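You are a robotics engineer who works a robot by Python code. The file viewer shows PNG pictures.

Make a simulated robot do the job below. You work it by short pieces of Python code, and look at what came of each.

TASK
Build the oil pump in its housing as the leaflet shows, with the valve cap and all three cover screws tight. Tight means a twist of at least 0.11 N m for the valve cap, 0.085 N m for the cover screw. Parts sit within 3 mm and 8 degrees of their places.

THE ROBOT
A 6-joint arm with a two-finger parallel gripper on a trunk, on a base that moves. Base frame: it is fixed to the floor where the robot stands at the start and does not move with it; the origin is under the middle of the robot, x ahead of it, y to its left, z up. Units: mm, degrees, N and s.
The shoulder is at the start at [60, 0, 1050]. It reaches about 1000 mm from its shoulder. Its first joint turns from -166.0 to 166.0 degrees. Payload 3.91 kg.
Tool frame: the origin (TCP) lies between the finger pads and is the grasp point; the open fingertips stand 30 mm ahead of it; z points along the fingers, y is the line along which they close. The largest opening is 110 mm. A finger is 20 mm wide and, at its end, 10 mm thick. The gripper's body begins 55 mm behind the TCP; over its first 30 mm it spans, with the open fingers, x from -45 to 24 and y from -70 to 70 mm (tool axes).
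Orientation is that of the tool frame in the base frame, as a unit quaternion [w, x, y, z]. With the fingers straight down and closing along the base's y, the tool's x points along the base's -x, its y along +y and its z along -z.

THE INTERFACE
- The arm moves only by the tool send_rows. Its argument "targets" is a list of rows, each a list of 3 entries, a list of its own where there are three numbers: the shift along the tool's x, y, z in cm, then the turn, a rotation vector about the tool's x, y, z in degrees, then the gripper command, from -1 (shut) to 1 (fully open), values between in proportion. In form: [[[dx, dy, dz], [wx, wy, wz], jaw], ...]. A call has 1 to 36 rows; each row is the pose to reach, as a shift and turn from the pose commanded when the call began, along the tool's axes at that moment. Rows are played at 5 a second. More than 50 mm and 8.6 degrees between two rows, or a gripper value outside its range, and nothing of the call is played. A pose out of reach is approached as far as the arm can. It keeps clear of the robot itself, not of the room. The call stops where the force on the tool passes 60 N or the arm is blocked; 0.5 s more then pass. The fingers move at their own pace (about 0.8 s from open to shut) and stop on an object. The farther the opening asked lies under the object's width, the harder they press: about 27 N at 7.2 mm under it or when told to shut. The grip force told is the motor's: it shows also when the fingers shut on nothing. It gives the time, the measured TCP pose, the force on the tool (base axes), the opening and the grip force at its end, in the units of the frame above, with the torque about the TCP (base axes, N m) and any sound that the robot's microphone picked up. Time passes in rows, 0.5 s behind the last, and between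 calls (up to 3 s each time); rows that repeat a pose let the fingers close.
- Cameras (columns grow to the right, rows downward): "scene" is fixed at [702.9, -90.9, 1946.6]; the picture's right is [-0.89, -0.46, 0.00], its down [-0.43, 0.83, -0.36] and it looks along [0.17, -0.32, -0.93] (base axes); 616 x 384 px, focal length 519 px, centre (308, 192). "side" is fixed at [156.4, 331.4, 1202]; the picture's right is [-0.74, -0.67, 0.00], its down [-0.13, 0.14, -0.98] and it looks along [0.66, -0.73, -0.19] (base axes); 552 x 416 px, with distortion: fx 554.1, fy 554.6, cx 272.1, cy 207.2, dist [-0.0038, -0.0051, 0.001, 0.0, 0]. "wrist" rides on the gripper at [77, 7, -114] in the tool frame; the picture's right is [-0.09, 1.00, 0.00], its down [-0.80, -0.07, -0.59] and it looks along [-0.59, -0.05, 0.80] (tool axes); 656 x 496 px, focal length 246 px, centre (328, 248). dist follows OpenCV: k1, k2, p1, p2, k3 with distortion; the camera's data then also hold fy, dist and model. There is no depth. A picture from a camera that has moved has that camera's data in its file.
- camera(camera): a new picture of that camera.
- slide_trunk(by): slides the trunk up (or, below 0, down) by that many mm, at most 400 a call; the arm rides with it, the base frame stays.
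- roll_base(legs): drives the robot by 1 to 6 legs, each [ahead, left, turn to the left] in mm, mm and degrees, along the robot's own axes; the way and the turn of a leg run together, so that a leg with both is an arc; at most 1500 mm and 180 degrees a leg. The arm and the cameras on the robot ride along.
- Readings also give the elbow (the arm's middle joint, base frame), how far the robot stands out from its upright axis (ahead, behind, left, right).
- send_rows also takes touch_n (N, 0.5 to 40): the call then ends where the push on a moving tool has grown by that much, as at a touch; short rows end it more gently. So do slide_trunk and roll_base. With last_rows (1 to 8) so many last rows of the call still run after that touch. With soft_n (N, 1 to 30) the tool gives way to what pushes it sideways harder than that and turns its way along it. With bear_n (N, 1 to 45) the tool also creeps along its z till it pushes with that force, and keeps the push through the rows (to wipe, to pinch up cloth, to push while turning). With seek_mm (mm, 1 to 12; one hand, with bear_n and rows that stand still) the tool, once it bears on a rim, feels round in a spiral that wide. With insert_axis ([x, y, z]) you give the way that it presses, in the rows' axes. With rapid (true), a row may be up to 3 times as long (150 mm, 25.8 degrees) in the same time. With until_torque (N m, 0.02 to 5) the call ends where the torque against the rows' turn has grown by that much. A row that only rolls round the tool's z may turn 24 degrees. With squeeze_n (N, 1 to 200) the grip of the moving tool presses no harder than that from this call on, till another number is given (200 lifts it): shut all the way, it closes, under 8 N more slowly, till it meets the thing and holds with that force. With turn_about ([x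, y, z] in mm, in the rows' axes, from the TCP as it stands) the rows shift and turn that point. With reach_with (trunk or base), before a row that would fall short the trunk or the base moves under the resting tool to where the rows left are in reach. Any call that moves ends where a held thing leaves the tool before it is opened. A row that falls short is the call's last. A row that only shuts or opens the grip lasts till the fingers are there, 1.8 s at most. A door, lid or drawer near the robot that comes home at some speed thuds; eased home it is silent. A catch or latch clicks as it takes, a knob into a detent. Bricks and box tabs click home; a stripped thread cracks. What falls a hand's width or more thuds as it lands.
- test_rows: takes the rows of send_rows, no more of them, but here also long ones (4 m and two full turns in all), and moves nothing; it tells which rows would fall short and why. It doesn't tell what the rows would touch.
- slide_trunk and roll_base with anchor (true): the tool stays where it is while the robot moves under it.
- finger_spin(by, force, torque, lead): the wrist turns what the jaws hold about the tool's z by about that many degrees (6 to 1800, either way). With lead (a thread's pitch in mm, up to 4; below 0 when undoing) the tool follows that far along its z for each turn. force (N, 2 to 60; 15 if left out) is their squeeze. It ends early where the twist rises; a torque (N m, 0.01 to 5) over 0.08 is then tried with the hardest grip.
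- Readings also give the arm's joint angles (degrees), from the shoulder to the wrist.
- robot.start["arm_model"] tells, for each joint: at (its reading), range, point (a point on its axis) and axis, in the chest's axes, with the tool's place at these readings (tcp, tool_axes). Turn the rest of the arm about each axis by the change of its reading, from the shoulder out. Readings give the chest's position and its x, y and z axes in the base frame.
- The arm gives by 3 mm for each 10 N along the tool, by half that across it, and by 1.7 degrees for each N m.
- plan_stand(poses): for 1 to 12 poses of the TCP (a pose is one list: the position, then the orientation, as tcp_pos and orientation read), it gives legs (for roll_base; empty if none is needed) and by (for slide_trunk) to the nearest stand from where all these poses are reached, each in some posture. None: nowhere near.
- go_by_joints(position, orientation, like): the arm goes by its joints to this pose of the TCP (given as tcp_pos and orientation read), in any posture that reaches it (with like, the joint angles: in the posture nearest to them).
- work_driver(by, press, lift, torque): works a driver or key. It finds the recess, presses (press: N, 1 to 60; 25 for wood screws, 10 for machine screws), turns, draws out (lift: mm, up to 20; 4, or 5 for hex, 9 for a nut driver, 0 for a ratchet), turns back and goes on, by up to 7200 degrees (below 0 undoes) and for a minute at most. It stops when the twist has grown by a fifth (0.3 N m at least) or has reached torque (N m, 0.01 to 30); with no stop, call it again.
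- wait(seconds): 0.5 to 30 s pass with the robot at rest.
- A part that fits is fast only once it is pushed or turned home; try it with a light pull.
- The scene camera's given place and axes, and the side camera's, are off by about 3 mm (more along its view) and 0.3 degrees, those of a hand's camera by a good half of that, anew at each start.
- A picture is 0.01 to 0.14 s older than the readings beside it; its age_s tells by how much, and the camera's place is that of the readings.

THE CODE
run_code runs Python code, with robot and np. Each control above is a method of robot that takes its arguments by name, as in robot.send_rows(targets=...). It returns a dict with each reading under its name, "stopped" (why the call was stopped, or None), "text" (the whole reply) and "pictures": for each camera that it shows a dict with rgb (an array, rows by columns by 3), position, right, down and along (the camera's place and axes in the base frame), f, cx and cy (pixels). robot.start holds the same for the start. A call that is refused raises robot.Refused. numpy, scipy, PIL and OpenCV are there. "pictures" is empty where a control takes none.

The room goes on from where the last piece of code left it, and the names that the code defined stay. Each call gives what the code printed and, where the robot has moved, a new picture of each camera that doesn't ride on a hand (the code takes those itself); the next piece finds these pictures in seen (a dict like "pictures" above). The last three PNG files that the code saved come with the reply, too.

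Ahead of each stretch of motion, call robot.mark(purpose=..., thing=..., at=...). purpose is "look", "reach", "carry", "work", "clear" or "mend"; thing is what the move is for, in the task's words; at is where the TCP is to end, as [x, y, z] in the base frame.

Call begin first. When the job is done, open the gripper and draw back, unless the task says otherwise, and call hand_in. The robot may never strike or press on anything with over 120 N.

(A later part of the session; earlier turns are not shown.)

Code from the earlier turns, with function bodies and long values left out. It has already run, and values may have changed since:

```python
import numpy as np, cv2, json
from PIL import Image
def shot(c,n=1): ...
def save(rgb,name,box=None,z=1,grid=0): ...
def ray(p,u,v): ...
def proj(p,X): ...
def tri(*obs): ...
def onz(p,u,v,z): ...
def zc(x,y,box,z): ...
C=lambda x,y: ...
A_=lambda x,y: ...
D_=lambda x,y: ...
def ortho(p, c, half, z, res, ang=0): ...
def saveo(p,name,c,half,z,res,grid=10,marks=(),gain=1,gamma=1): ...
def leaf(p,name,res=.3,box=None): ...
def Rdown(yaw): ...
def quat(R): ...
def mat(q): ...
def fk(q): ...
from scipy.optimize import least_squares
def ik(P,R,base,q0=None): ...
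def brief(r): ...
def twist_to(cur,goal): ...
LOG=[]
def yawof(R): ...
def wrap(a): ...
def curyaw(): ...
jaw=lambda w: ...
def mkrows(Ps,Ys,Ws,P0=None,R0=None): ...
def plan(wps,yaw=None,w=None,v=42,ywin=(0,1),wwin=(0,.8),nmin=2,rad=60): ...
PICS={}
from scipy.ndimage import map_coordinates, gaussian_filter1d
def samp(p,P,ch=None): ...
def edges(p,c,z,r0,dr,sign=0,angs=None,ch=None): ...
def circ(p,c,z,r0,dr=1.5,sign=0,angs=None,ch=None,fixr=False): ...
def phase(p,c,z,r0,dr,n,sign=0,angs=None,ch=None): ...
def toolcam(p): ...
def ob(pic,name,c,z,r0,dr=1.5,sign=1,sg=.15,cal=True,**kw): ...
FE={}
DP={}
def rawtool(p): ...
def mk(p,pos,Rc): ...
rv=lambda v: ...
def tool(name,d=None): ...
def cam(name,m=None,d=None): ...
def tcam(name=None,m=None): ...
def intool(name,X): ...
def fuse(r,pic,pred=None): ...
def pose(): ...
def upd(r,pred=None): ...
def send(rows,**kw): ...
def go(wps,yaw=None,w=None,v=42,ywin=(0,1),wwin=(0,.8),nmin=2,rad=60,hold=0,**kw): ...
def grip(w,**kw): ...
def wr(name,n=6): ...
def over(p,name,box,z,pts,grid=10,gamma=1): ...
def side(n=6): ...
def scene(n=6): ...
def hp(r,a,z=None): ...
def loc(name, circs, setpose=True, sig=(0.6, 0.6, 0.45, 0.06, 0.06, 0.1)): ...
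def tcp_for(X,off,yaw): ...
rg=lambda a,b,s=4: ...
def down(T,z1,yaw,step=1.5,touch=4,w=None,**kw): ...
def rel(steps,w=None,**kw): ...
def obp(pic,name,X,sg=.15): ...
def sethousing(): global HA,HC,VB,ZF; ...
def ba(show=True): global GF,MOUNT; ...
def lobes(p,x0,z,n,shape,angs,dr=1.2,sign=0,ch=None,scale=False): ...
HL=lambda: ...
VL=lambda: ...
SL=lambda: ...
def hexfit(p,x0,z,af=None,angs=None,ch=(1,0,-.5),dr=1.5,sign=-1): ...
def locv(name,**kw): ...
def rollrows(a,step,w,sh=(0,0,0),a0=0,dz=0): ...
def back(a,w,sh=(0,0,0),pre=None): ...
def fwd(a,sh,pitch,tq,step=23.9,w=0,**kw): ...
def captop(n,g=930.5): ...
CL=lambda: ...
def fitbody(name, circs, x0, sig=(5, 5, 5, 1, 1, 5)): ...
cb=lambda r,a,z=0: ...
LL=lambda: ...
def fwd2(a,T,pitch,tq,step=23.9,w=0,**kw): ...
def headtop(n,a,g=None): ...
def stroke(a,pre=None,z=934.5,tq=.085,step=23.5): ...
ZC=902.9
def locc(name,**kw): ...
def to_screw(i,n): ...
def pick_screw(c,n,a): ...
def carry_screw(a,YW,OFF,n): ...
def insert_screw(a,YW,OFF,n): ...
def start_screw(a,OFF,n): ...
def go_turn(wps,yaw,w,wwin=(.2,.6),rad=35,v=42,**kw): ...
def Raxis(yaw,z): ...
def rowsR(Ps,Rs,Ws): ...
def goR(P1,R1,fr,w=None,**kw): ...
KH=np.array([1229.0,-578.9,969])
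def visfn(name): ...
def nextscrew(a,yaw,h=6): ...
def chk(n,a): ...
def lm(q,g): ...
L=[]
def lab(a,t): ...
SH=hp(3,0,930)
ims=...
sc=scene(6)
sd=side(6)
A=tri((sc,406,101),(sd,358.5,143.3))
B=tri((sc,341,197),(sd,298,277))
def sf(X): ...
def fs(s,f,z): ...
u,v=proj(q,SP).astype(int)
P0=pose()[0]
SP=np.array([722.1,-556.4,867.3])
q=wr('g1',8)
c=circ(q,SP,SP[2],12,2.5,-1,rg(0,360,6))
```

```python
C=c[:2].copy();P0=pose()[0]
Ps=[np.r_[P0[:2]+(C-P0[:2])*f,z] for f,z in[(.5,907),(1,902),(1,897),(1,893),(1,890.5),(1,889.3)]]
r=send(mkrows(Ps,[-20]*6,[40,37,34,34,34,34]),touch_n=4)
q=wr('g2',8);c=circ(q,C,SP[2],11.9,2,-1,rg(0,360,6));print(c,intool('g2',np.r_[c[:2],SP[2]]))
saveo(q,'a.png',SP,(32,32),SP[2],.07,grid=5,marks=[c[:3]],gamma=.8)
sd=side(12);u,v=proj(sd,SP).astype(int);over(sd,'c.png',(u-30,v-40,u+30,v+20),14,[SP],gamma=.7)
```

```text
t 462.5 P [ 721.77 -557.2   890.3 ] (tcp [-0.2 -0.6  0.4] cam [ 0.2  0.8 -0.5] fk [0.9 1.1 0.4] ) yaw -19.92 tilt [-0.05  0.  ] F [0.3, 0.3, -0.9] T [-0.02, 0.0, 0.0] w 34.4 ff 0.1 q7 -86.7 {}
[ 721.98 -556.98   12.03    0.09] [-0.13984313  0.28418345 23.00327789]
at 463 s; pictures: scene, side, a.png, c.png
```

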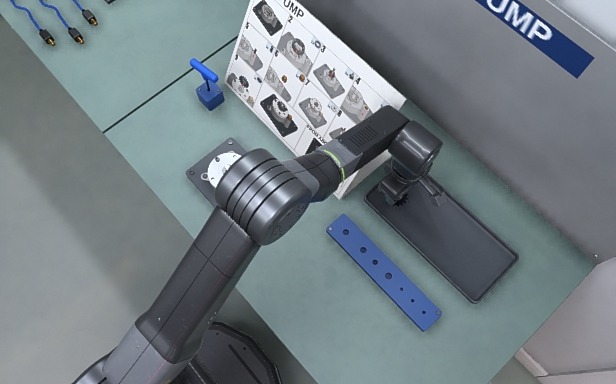

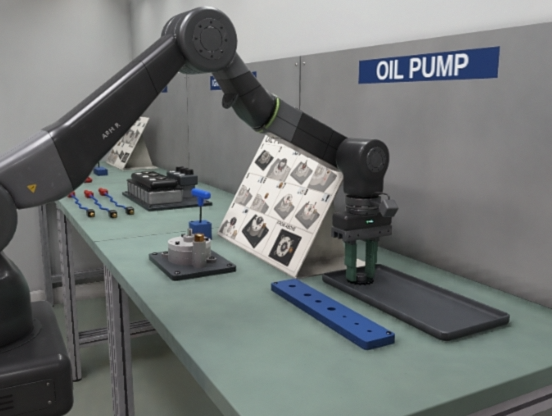

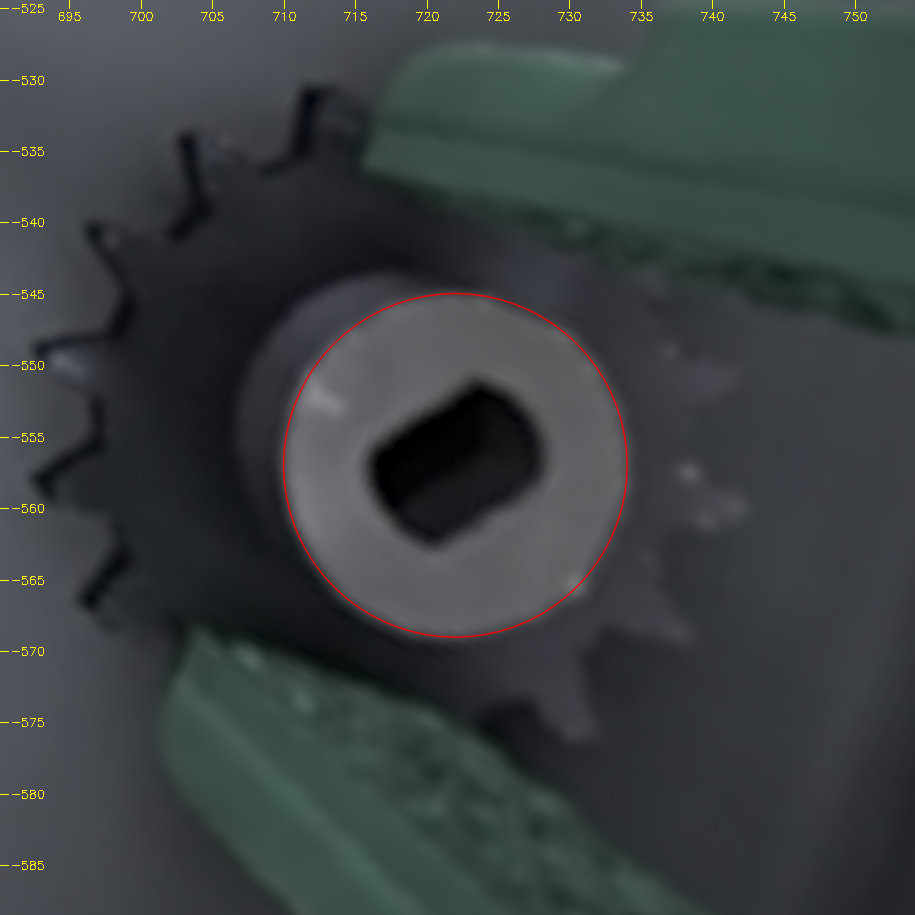

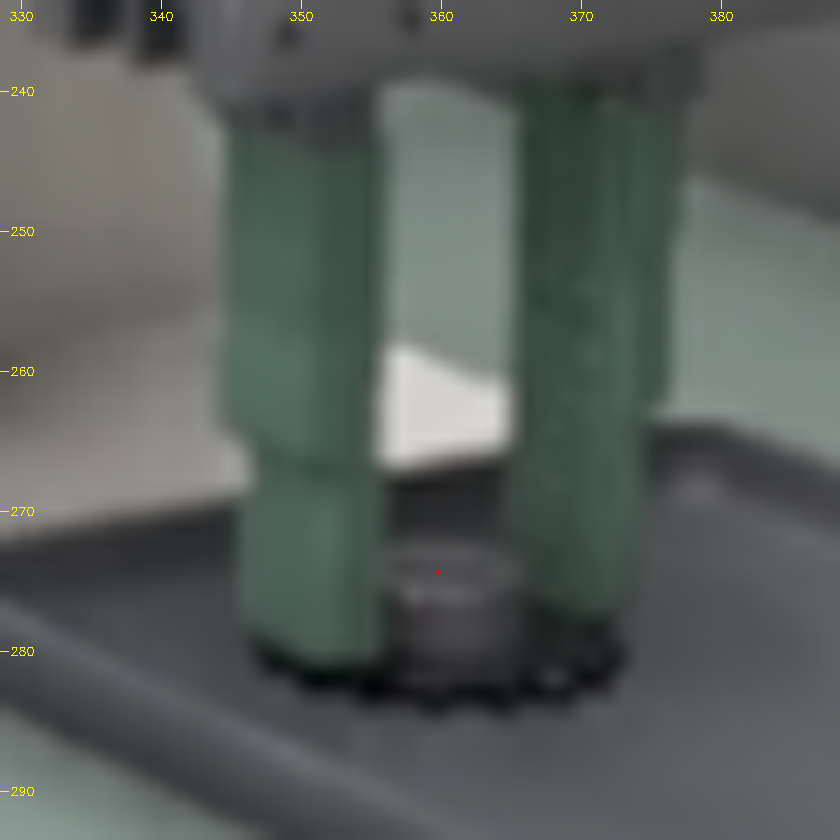

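```python
r=send([[[0,.02,.09],[0,0,0],jaw(34)],[[0,.02,.09],[0,0,0],-1]])
zg=pose()[0][2]-SP[2]
robot.mark(purpose='carry',thing='sprocket',at=[1070,-416.9,950.5])
r=rel([(0,0,-z) for z in(2,7,17,30)])
wr('g3',12);t=tcam('g3')
def ddfit(q,c,z,ang,sign=1,r0=6.25,h0=4.25,angs=None,sig=.3,dr=1.3):
    x=np.array([c[0],c[1],ang,r0,h0],float)
    for it in range(4):
        u=np.array([np.cos(np.radians(x[2])),np.sin(np.radians(x[2]))]);v=np.array([-u[1],u[0]]);B=[]
        for sg in(1,-1):
            for k in np.linspace(-3.4,3.4,15):B.append((x[:2]+k*u+sg*x[4]*v,sg*v,0))
            for a in np.radians(np.linspace(-30,30,11)):n=sg*(np.cos(a)*u+np.sin(a)*v);B.append((x[:2]+x[3]*n,n,1))
        s=np.arange(-dr-1,dr+1,.05);Q=[];kind=[]
        for p,n,k in B:
            I=samp(q,np.c_[p+s[:,None]*n,np.full(len(s),z)]);g=gaussian_filter1d(I,sig/.05,order=1);g=g*sign if sign else abs(g);g[abs(s)>dr]=-1e9
            Q.append(p+s[g.argmax()]*n);kind.append(k)
        Q=np.array(Q);kind=np.array(kind)
        def f(x):
            v=np.array([-np.sin(np.radians(x[2])),np.cos(np.radians(x[2]))]);D=Q-x[:2]
            return np.where(kind,np.linalg.norm(D,axis=1)-x[3],abs(D@v)-x[4])
        o=least_squares(f,x,loss='cauchy',f_scale=.15);x=o.x
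    return np.r_[x,np.median(abs(o.fun))].round(2)
print('zg',zg);c=circ(t,(0,0),zg,12,1.5,-1,rg(-60,61,5)+rg(120,241,5));print(c);d=ddfit(t,c,zg,128);print(d)
for n in('g1','g2','pl2','sp1','pl1'):print(n,ddfit(cam(n),SP,SP[2],32))
saveo(t,'a.png',(0,0),(32,32),zg,.07,grid=5,marks=[c[:3]],gamma=.8)
sd=side(12);u,v=proj(sd,SP+[0,0,30]).astype(int);over(sd,'c.png',(u-30,v-30,u+30,v+30),14,[SP+[0,0,30]],gamma=.7)
```

```text
t 463.4 P [ 723.29 -556.32  888.35] (tcp [ 0.6 -0.4 -0.9] cam [-0.8  0.5  1.2] fk [-0.3  1.4  1.3] ) yaw -19.88 tilt [-0.08  0.06] F [0.3, 0.2, 0.0] T [-0.02, -0.01, 0.01] w 23.3 ff 26.7 q7 -86.7 {}
t 464.7 P [ 722.24 -555.53  919.48] (tcp [ 0.4  0.3 -0.2] cam [-0.5 -0.4  0.2] fk [-0.4  0.6  0.3] ) yaw -19.93 tilt [-0.08  0.05] F [0.4, 0.1, -0.2] T [0.02, 0.0, 0.0] w 23.3 ff 27.1 q7 -86.7 {}
zg 21.048390200823064
[ 0.55 -0.16 11.85  0.1 ]
[  0.39   0.13 127.53   6.21   4.34   0.06]
g1 [ 721.77 -555.52   31.48    6.19    4.19    0.05]
g2 [ 722.1  -556.94   32.16    6.15    4.25    0.05]
pl2 [ 722.17 -556.53   32.13    6.11    4.36    0.04]
sp1 [ 722.2  -556.34   32.93    6.2     4.4     0.05]
pl1 [ 722.2  -556.32   32.43    6.08    4.37    0.05]
at 465 s; pictures: scene, side, a.png, c.png
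```

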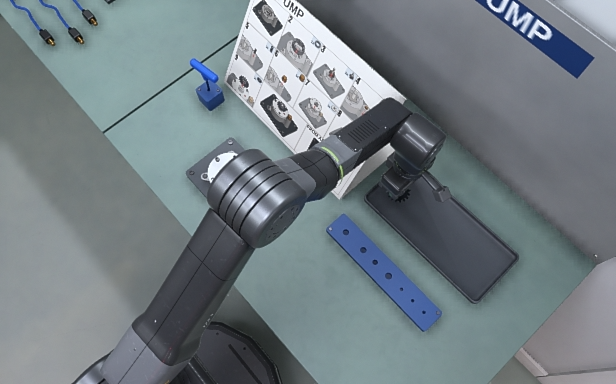

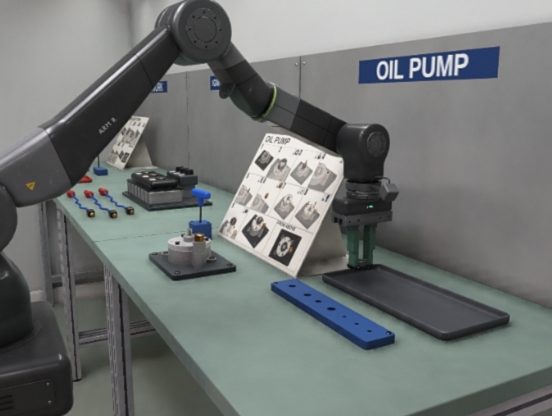

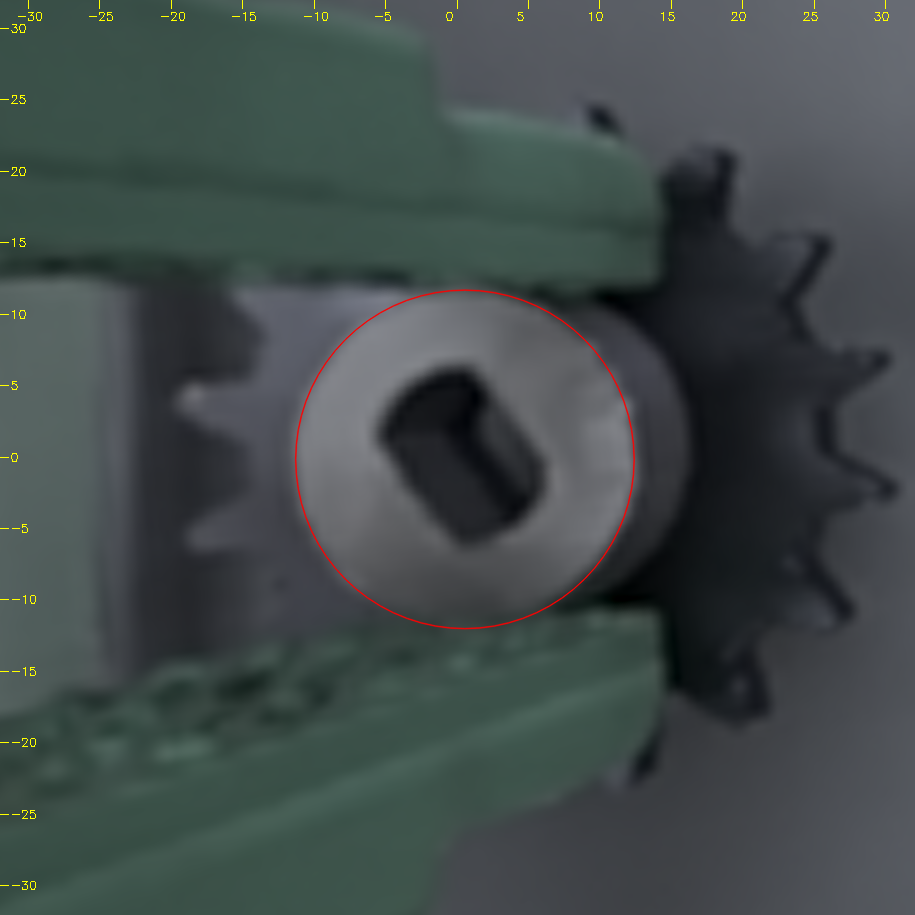

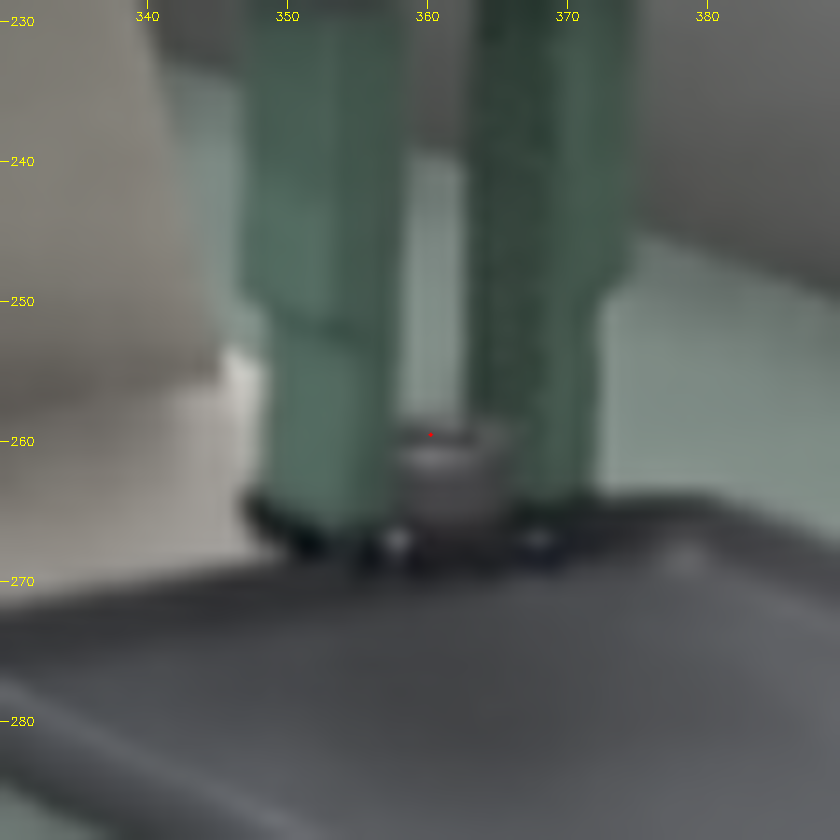

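```python
out=[];ims=[]
for n in [n for n in PICS if n in DP and n not in('SC','SD') and (n[0]=='k' or n[:2] in('s1','s2','s3','st'))]:
    q=cam(n);u,v=proj(q,SH);x=onz(tcam(),u,v,30);w=PICS[n]['r']['grip_width']
    if v>255 or (x[0]<17 and abs(x[1])<w/2+19+max(0,2-x[0])*.55):continue
    d=ddfit(q,(1069.8,-416.9),930,-22,sign=0,r0=5.8,h0=3.9,dr=.8);e=(SH-q['position']);out.append(np.r_[d,e[:2]/e[2]]);print(n,d,(e[:2]/e[2]).round(2))
    a=saveo(q,None,SH,(10,10),930,.1,grid=50);u=np.array([np.cos(np.radians(d[2])),np.sin(np.radians(d[2]))]);v=np.array([-u[1],u[0]])
    for th in np.radians(np.arange(0,360,15)):
        p=d[:2]+d[3]*np.cos(th)*u+np.clip(d[3]*np.sin(th),-d[4],d[4])*v;cv2.circle(a,(int((p[0]-SH[0]+10)*10),int((SH[1]+10-p[1])*10)),1,(255,0,0),-1)
    cv2.putText(a,n,(5,15),0,.5,(255,0,0));ims.append(a)
while len(ims)%6:ims.append(ims[0]*0)
Image.fromarray(np.vstack([np.hstack(ims[i:i+6]) for i in range(0,len(ims),6)])).save('a.png')
out=np.array(out);print(np.median(out,0))
```

```text
s1d [1069.78 -417.02  -23.      6.16    4.08    0.11] [ 0.23 -0.64]
s1e [1069.89 -417.03  -23.46    6.23    4.13    0.1 ] [ 0.24 -0.69]
s1f [1069.92 -417.01  -24.52    6.18    4.16    0.1 ] [ 0.27 -0.76]
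st1b [1070.02 -416.64  -23.13    5.97    4.08    0.08] [0.38 0.53]
st2b [1069.76 -416.73  -20.75    5.89    4.08    0.05] [-0.23  0.21]
s2g [1070.06 -416.95  -24.      5.75    4.39    0.1 ] [ 0.03 -0.82]
s2h [1070.13 -417.02  -23.34    5.78    4.33    0.1 ] [ 0.03 -0.82]
s2z [1070.19 -417.02  -24.09    5.79    4.45    0.09] [ 0.04 -0.82]
s3d [1069.92 -416.97  -21.96    5.84    3.74    0.06] [-0.09 -0.28]
s3e [1069.91 -416.99  -22.57    5.85    3.84    0.05] [-0.1  -0.31]
s3f [1069.97 -416.95  -22.28    5.85    3.71    0.06] [-0.11 -0.34]
s3g [1069.91 -417.09  -28.11    5.69    3.81    0.14] [ 0.27 -0.27]
s3h [1069.89 -417.09  -28.5     5.77    3.82    0.21] [ 0.27 -0.27]
st12 [1070.04 -417.06  -22.04    5.87    3.77    0.05] [-0.1  -0.34]
st13 [1069.97 -417.03  -21.94    5.88    3.77    0.05] [-0.1  -0.34]
st14 [1069.9  -417.1   -22.55    5.82    3.83    0.05] [-0.11 -0.34]
st15 [1070.   -417.03  -23.12    5.78    3.75    0.05] [-0.09 -0.34]
st16 [1069.97 -417.08  -22.86    5.84    3.78    0.05] [-0.12 -0.35]
s3z [1070.05 -417.24  -18.36    5.92    4.22    0.15] [ 0.28 -0.26]
k6 [1069.58 -416.88  -19.24    5.87    4.1     0.08] [-0.16 -0.23]
k7 [1069.54 -416.87  -21.84    5.77    4.11    0.11] [-0.18 -0.25]
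k8 [1069.77 -416.76  -18.69    5.82    4.28    0.1 ] [-0.17  0.08]
k11 [1069.46 -417.15  -22.44    6.11    4.16    0.07] [-0.36 -0.04]
[1069.92       -417.02        -22.57          5.85          4.08          0.08         -0.09379136   -0.34012093]
at 465 s; pictures: a.png
```

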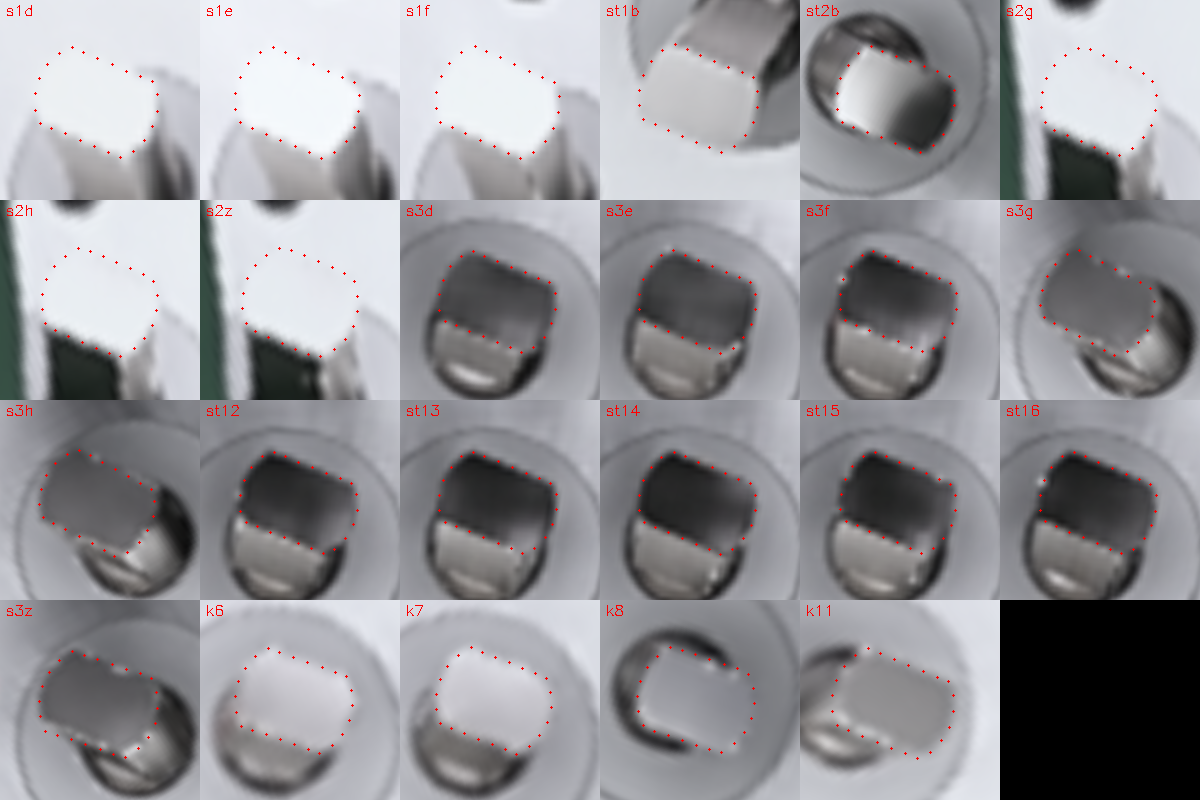

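```python
SH=np.array([1069.9,-416.9,930.]);SO=np.array([-.03,.1,35.8]);YS=-74.9
T=tcp_for(SH+[0,0,12],SO,YS)
r=go([fs(-82,-90,965),fs(-70,50,995),[T[0]-12,T[1],997],T],yaw=YS,v=42,ywin=(.35,.95),rad=55)
q=wr('g4',10);t=tcam('g4');print(ddfit(t,(0,0),21.8,128))
save(q['rgb'],'a.png',(200,90,450,290),4,20)
```

```text
t 468.4 P [1069.7  -417.06  976.91] (tcp [-0.5  0.5 -0.2] cam [ 0.6 -0.6  0.2] fk [1.3 0.6 0.9] ) yaw -75.11 tilt [0.12 0.06] F [0.7, 0.4, -0.3] T [-0.03, -0.01, 0.04] w 23.3 ff 26.9 q7 4.1 {}
[ -1.04  -0.86 125.01   6.21   3.07   0.11]
at 468 s; pictures: scene, side, a.png
```

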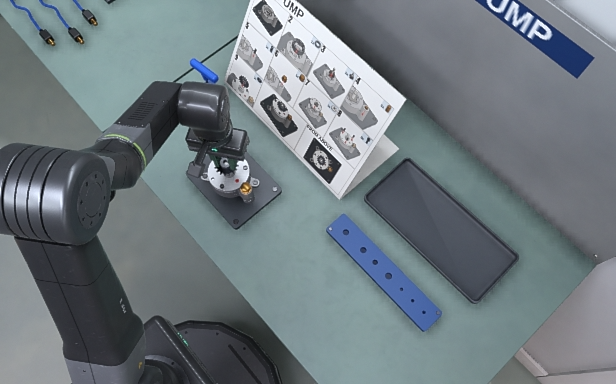

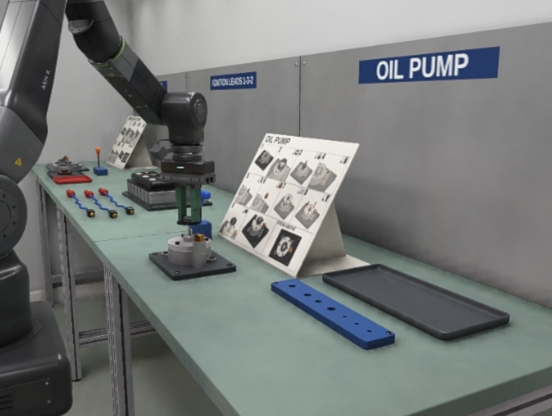

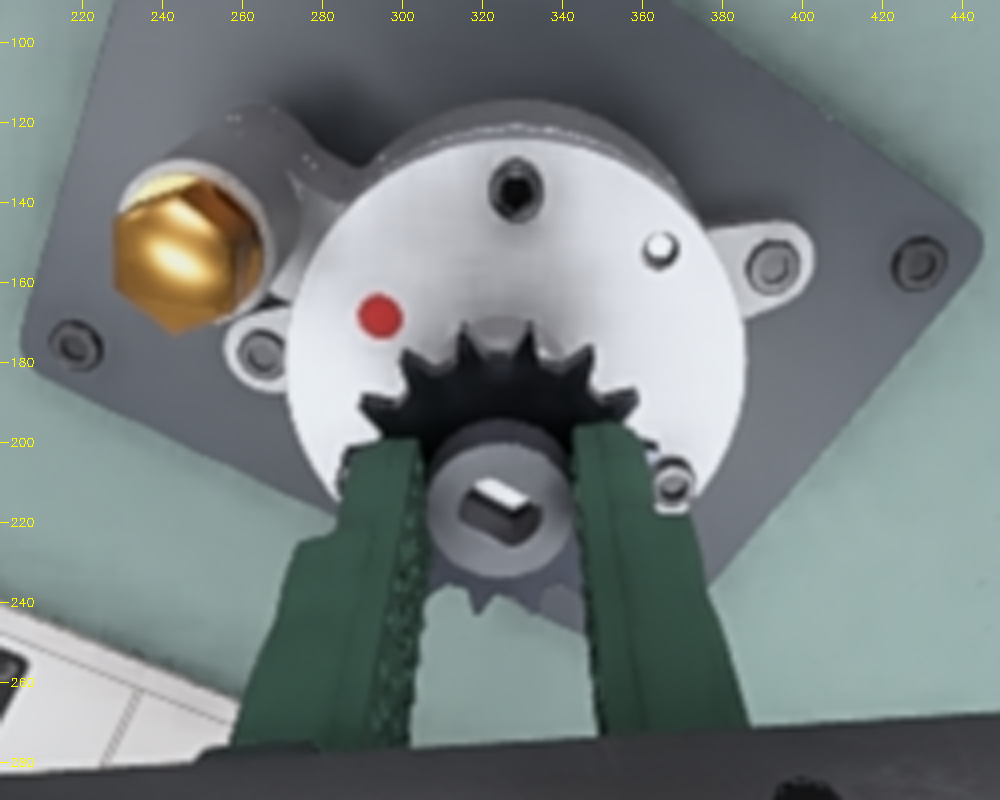

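```python
q=locc('g4');P,R=pose();print('err',P+R@SO-SH,curyaw())
def dd(a,z,ang=127.6,c=(-.03,.1),res=.04,h=16):
    u=np.array([np.cos(np.radians(ang)),np.sin(np.radians(ang))]);v=np.array([-u[1],u[0]])
    for th in np.radians(np.arange(0,360,10)):
        p=c+6.25*np.cos(th)*u+np.clip(6.25*np.sin(th),-4.3,4.3)*v;cv2.circle(a,(int((p[0]+h)/res),int((h-p[1])/res)),1,(255,0,0),-1)
    return a
t=tcam('g4');print(circ(t,(0,0),21.8,12,1,-1,rg(-60,61,5)+rg(120,241,5)),circ(tcam('g3'),(0,0),21.8,12,1,-1,rg(-60,61,5)+rg(120,241,5)))
Image.fromarray(np.hstack([dd(saveo(t,None,(0,0),(16,16),z,.06,grid=5,marks=[(0,.1,12)],gamma=.8),z,res=.06) for z in(21.8,35.8)])).save('a.png')
```

```text
loc g4 [ 0.54  0.13  0.16 -0.01 -0.01  0.  ] dr [-0.01  0.01 -0.01] res [0.05, 0.04, 0.05] -> [1070.24 -416.92  977.07]
err [ 0.52259286  0.0056701  11.26949867] -75.10585668914638
[ 0.06 -0.09 11.86  0.06] [ 0.13 -0.21 11.91  0.1 ]
at 468 s; pictures: a.png
```

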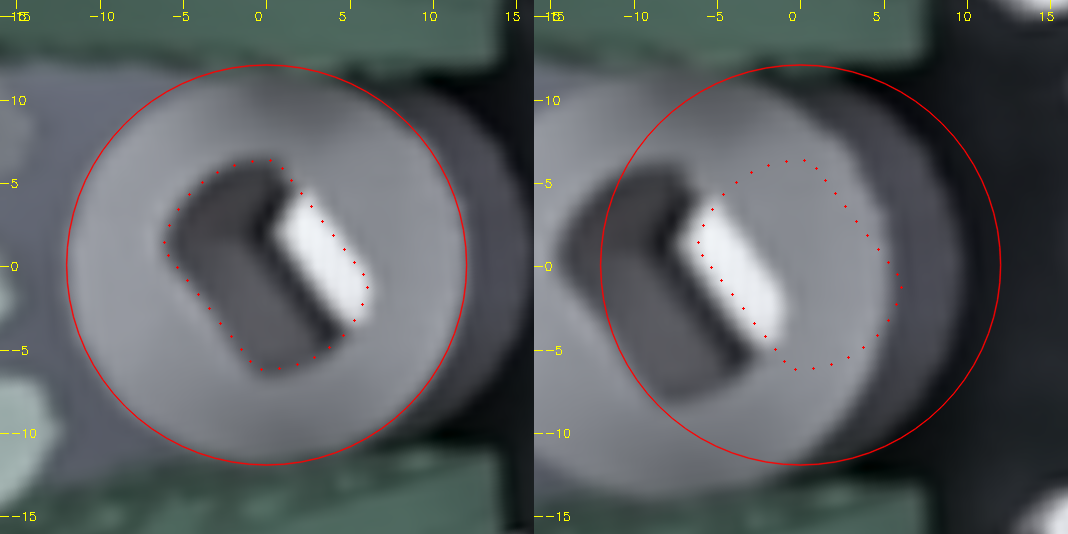

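```python
SO=np.array([0,.05,35.8])
r=goR(tcp_for(SH+[0,0,2.5],SO,YS),Rdown(YS),[.6,1])
wr('g5',8);q=locc('g5');P,R=pose();e=P+R@SO-SH;print('err',e,curyaw())
if np.hypot(*e[:2])<1.2:
    T=tcp_for(SH+[0,0,1.8],SO,YS);r=down(T,949,YS,step=1.5,touch=4)
    wr('g6',8);q=locc('g6');P,R=pose();print('err',P+R@SO-SH,curyaw())
save(q['rgb'],'a.png',(250,130,400,280),6,20)
sd=side(12);u,v=proj(sd,SH).astype(int);over(sd,'c.png',(u-30,v-30,u+30,v+30),14,[SH],gamma=.8)
```

```text
t 469.3 P [1069.12 -416.81  968.79] (tcp [-1.7  0.5  0.9] cam [ 0.5 -0.4 -0. ] fk [1.  0.2 0.8] ) yaw -74.82 tilt [-0.03 -0.1 ] F [0.0, -0.1, -0.4] T [0.02, 0.01, -0.02] w 23.3 ff 26.7 q7 3.9 {}
loc g5 [-0.28 -0.15 -0.02 -0.03  0.02  0.04] dr [-0.01  0.03 -0.03] res [0.06, 0.03, 0.06] -> [1068.84 -416.96  968.77]
err [-1.04067096 -0.12858863  2.96945789] -74.77330766226456
t 472.8 P [1071.16 -416.45  950.37] (tcp [ 0.4  0.1 -0.1] cam [-0.6 -0.2  0.1] fk [-0.1 -0.5  1. ] ) yaw -74.85 tilt [-0.06 -0.13] F [-0.2, -0.2, -0.8] T [-0.03, 0.0, 0.01] w 23.3 ff 26.7 q7 4.1 {'stopped': "stopped in row 14: the force on the tool changed by as much as was asked; the commanded pose now lies on the row's line, as far along as the tool got", 'stopped in row 14': "the force on the tool changed by as much as was asked; the commanded pose now lies on the row's line, as far along as the tool got"}
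loc g6 [-0.78 -0.5   0.19 -0.01  0.01  0.02] dr [-0.    0.02 -0.02] res [0.03, 0.07, 0.06] -> [1070.38 -416.94  950.56]
err [  0.4901192   -0.11690431 -15.24266059] -74.82724213065217
at 473 s; pictures: scene, side, a.png, c.png
```

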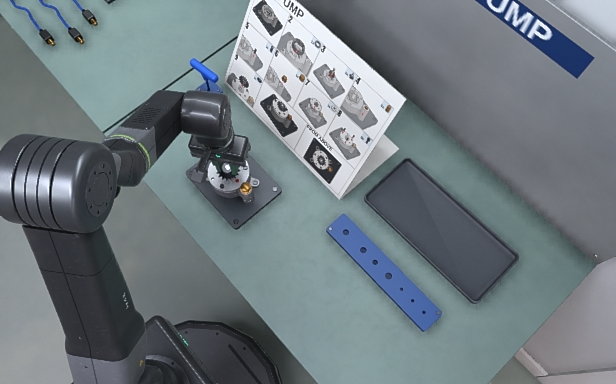

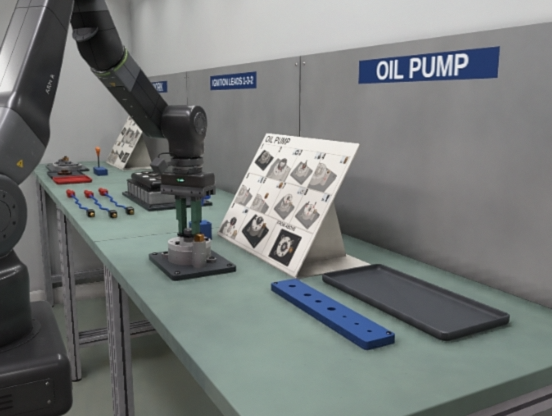

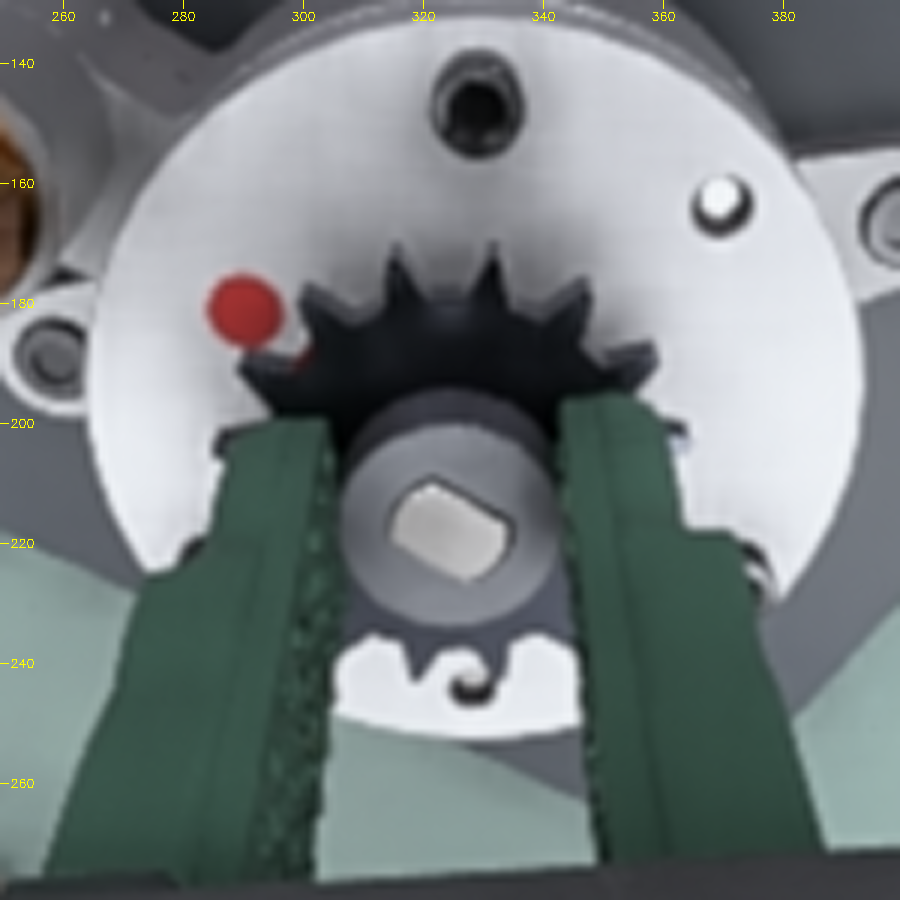

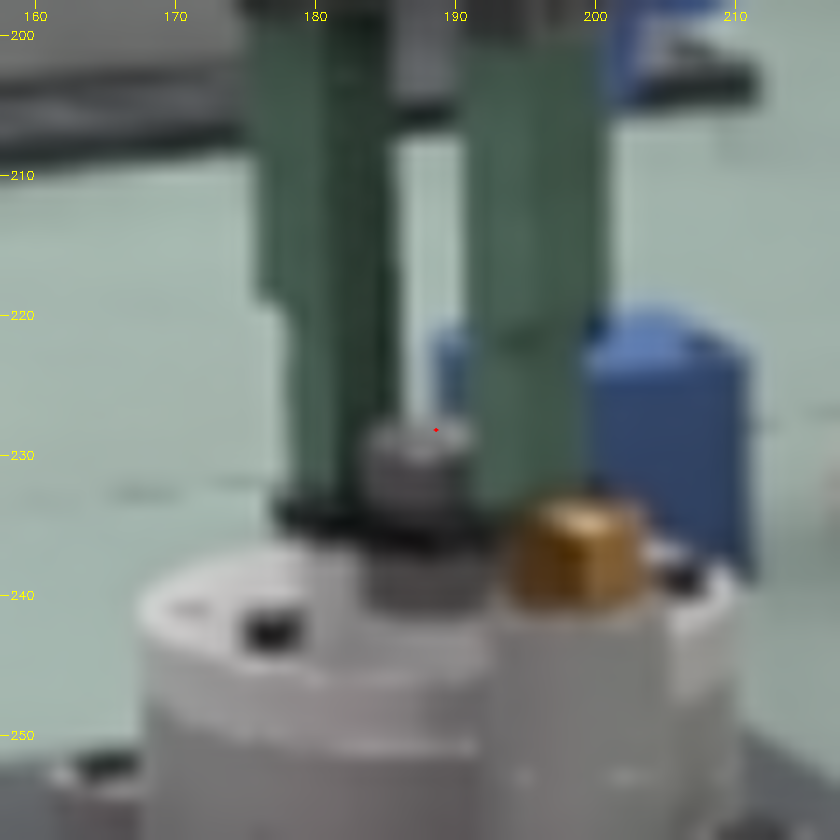

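```python
robot.mark(purpose='work',thing='sprocket',at=pose()[0].round(1).tolist())
r=robot.send_rows(targets=[[[0,0,z],[0,0,0],-1] for z in(.12,.25,.25)]);upd(r)
wr('g7',8);q=locc('g7');P,R=pose();print('err',P+R@SO-SH)
```

```text
t 473.4 P [1071.17 -416.47  950.28] (tcp [ 0.4  0.1 -0.1] cam [-0.6 -0.1  0.1] fk [-0.2 -0.1  1.4] ) yaw -74.80 tilt [-0.06 -0.14] F [-0.7, 0.6, 3.6] T [0.08, 0.0, 0.03] w 23.3 ff 26.7 q7 4.1 {}
loc g7 [-0.77 -0.5   0.23 -0.01  0.01 -0.02] dr [-0.    0.02 -0.03] res [0.01, 0.07, 0.07] -> [1070.4  -416.97  950.5 ]
err [  0.5069785   -0.15232504 -15.29520184]
at 473 s; pictures: scene, side
```

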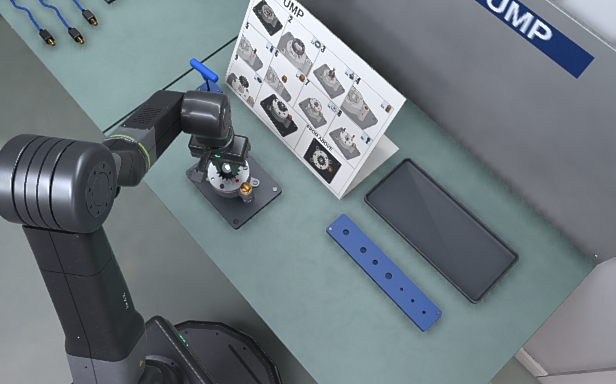

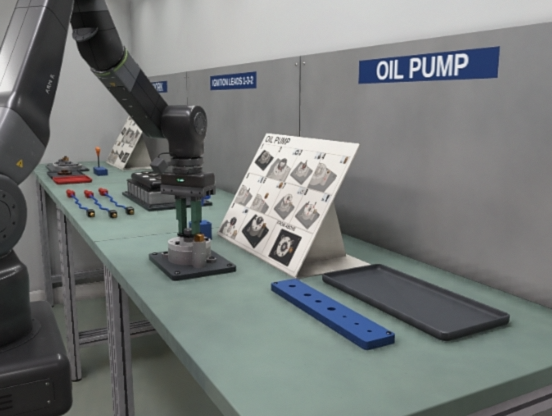

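```python
P0=pose()[0];robot.mark(purpose='clear',thing='sprocket',at=(P0+[0,0,135]).round(1).tolist())
r=send([[[0,0,-.22],[0,0,0],-1],[[0,0,-.22],[0,0,0],jaw(40)]]+[[[0,0,-z/10],[0,0,0],jaw(w)] for z,w in[(9,42),(28,55),(60,70),(95,80),(123,80),(137,80)]])
wr('f1',12);q=locc('f1')
saveo(q,'a.png',(1060,-415),(80,70),ZC,.16,grid=20,gamma=.9)
sd=side(16);u,v=proj(sd,SH).astype(int);over(sd,'b.png',(u-45,v-55,u+50,v+50),9,[KH],gamma=.8)
sc=scene(12);over(sc,'c.png',(170,0,420,240),4,[KH],grid=50)
```

```text
t 476.0 P [1070.96 -416.14 1084.55] (tcp [ 0.1 -0.4  0.1] cam [-0.2  0.5 -0.1] fk [0.7 0.  1. ] ) yaw -74.72 tilt [-0.2   0.04] F [-0.6, 0.1, -0.1] T [0.0, 0.0, 0.01] w 79.7 ff 0.1 q7 4.1 {}
loc f1 [-0.21 -0.29 -0.3  -0.   -0.02 -0.07] dr [0.01 0.   0.02 0.02] res [0.06, 0.1, 0.13, 0.13] -> [1070.76 -416.42 1084.24]
at 476 s; pictures: scene, side, a.png, b.png, c.png
```

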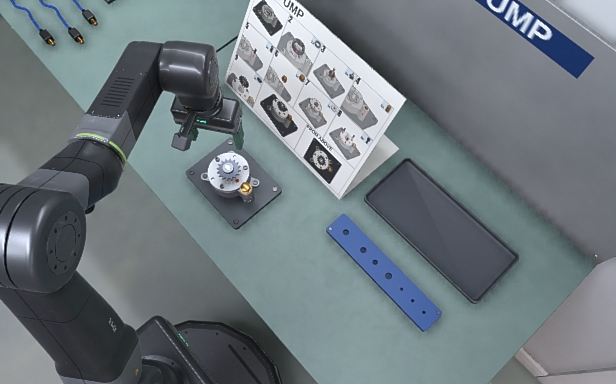

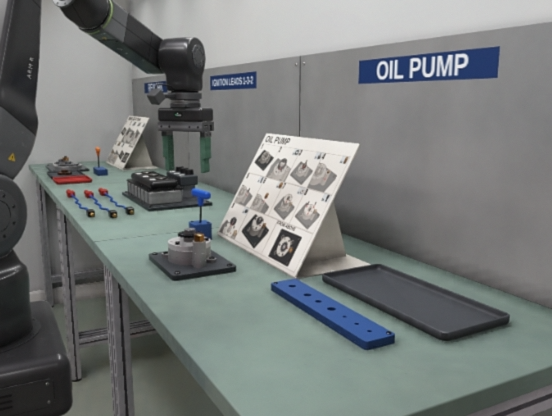

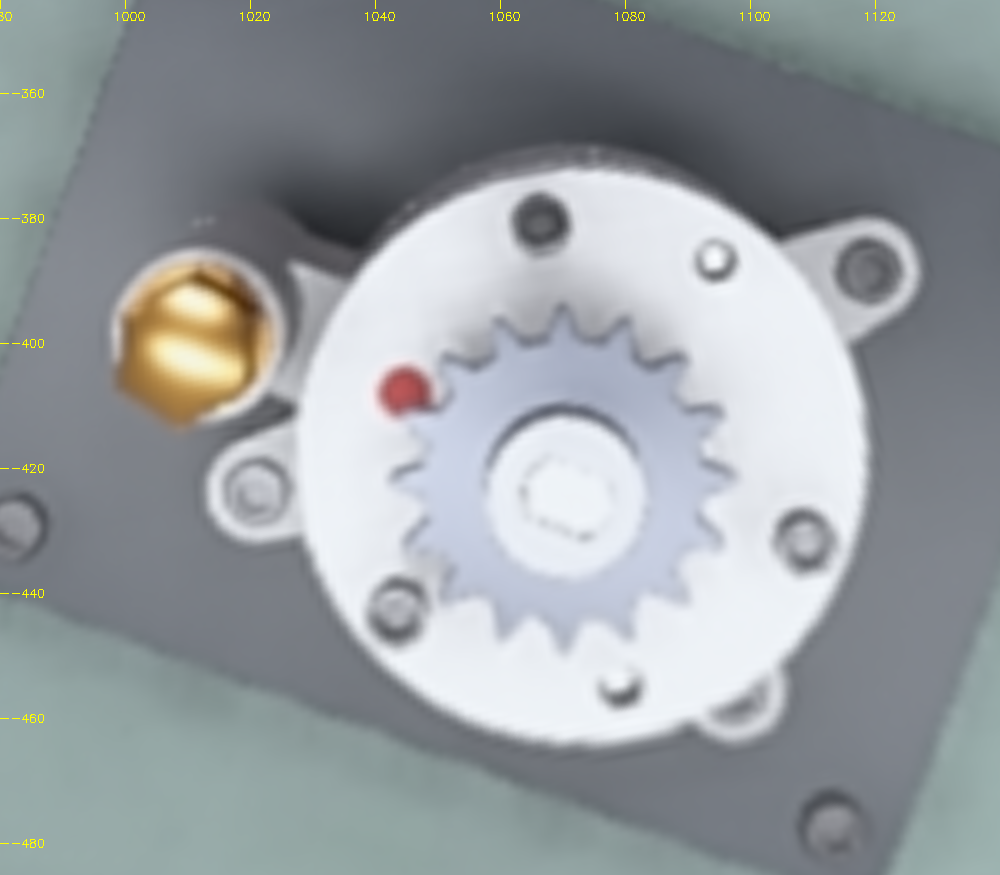

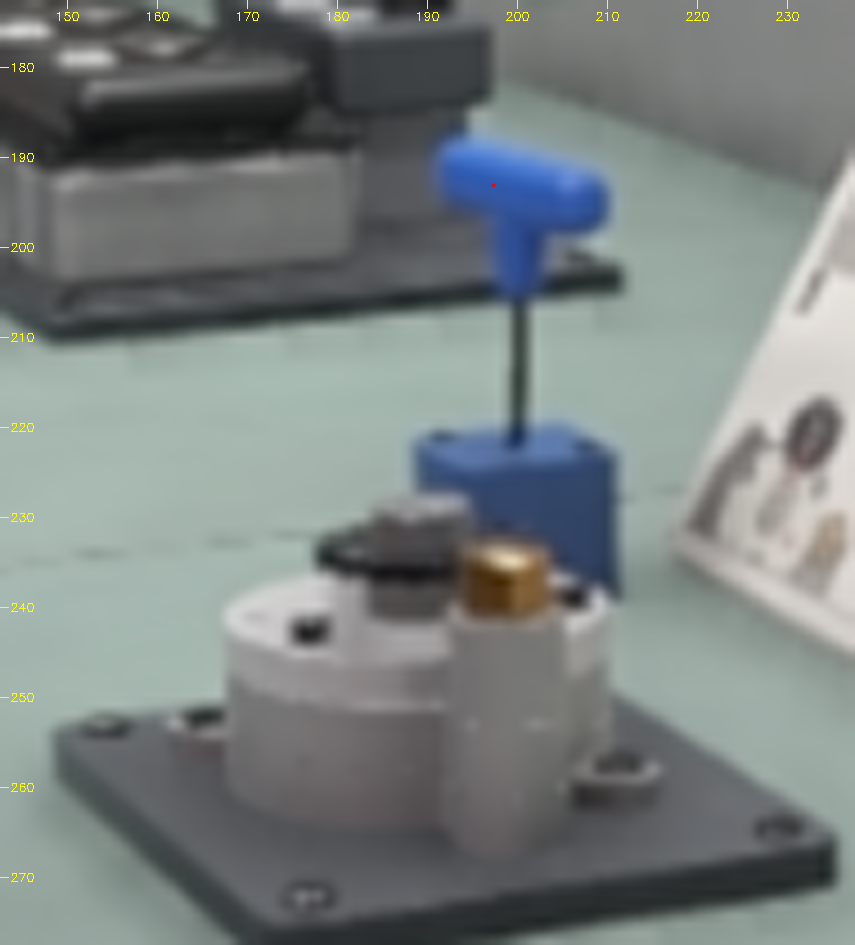

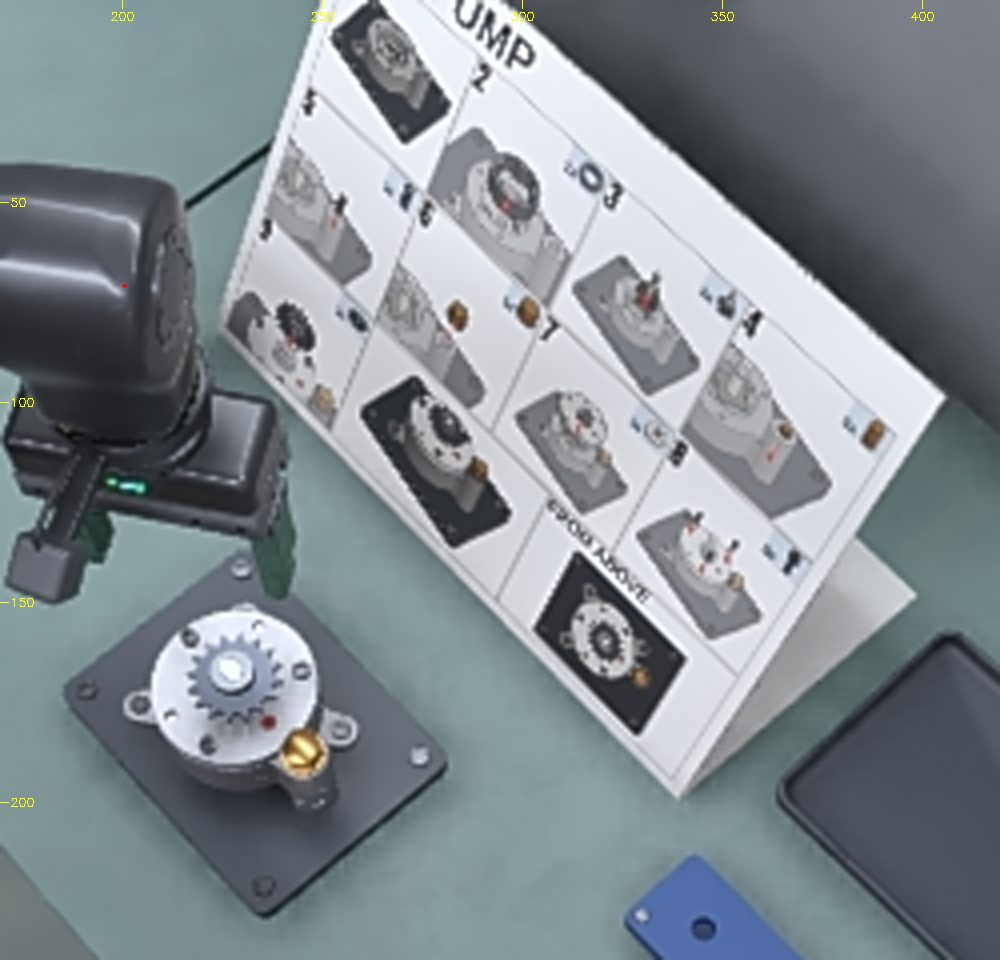

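```python
print([(l['time_s'],k,v) for l in LOG for k,v in l.items() if k!='text' and any(s in (k+str(v)).lower() for s in('sound','crack','thud','click','heard'))])
print('max F',max((round(float(np.linalg.norm(l['contact_force'])),1),l['time_s']) for l in LOG))
def leaf(q,s0,s1,h0,h1,res=.2):
    ss,hh=np.meshgrid(np.arange(s1,s0,-res),np.arange(h1,h0,-res));X=np.moveaxis(fs(ss,-hh*.47,852+hh*.883),0,-1);uv=proj(q,X).astype(np.float32)
    return cv2.remap(np.clip(q['rgb'],0,255).astype(np.uint8),uv[...,0],uv[...,1],cv2.INTER_CUBIC)
L=[]
for n in PICS:
    if n in('SC','SD'):continue
    q=cam(n);X=fs(160,-22,893);u,v=proj(q,X)
    if (X-q['position'])@q['along']>0 and 40<v<200 and 60<u<600:L.append((round(float(np.linalg.norm(X-q['position']))),n))
L.sort();print(L[:8])
Image.fromarray(np.vstack([leaf(cam(L[0][1]),0,220,0,95),leaf(cam('W1'),0,220,0,95)])).save('a.png')
q=cam('f1');print('hub',circ(q,SH,928.7,12,1.5,-1,rg(0,360,6)),SH)
Image.fromarray(np.hstack([np.asarray(robot.start['pictures']['side']['rgb']),np.clip(side(2)['rgb'],0,255).astype(np.uint8)])).save('b.png')
```

```text
[]
max F (7.2, 321.6)
[(193, 's2g'), (193, 's2h'), (194, 's2z'), (244, 'pl6'), (244, 'pl7'), (244, 'sp5'), (244, 'sp6'), (252, 'cp11')]
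hub [1069.58 -417.13   11.59    0.1 ] [1069.9 -416.9  930. ]
at 476 s; pictures: a.png, b.png
```

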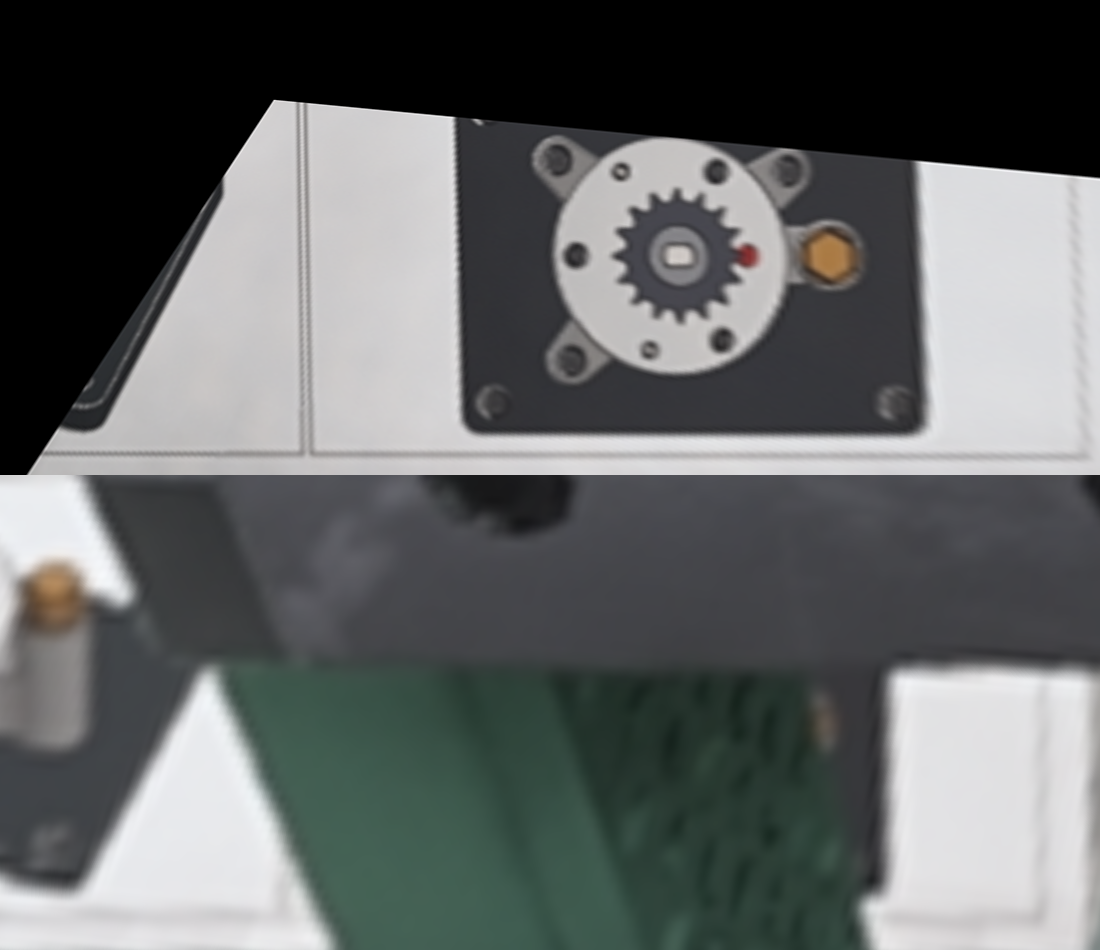

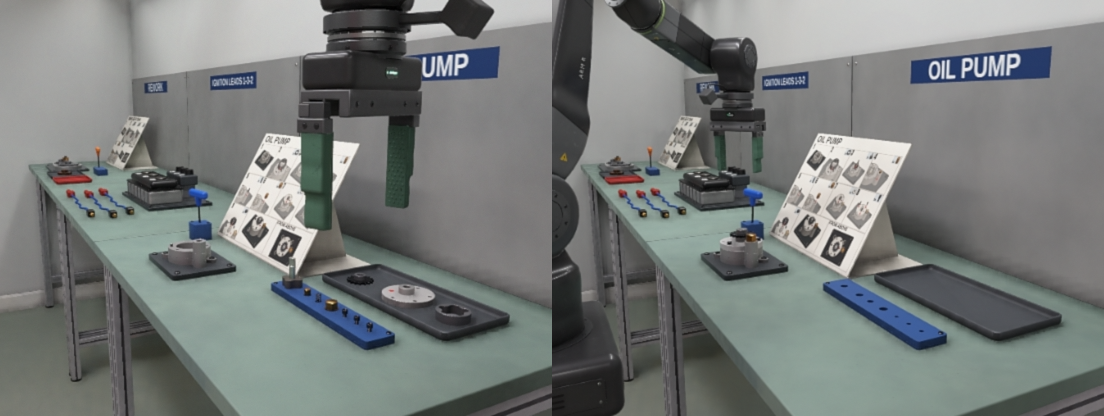

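Request:
hand_in()

```text
Handed in.
```

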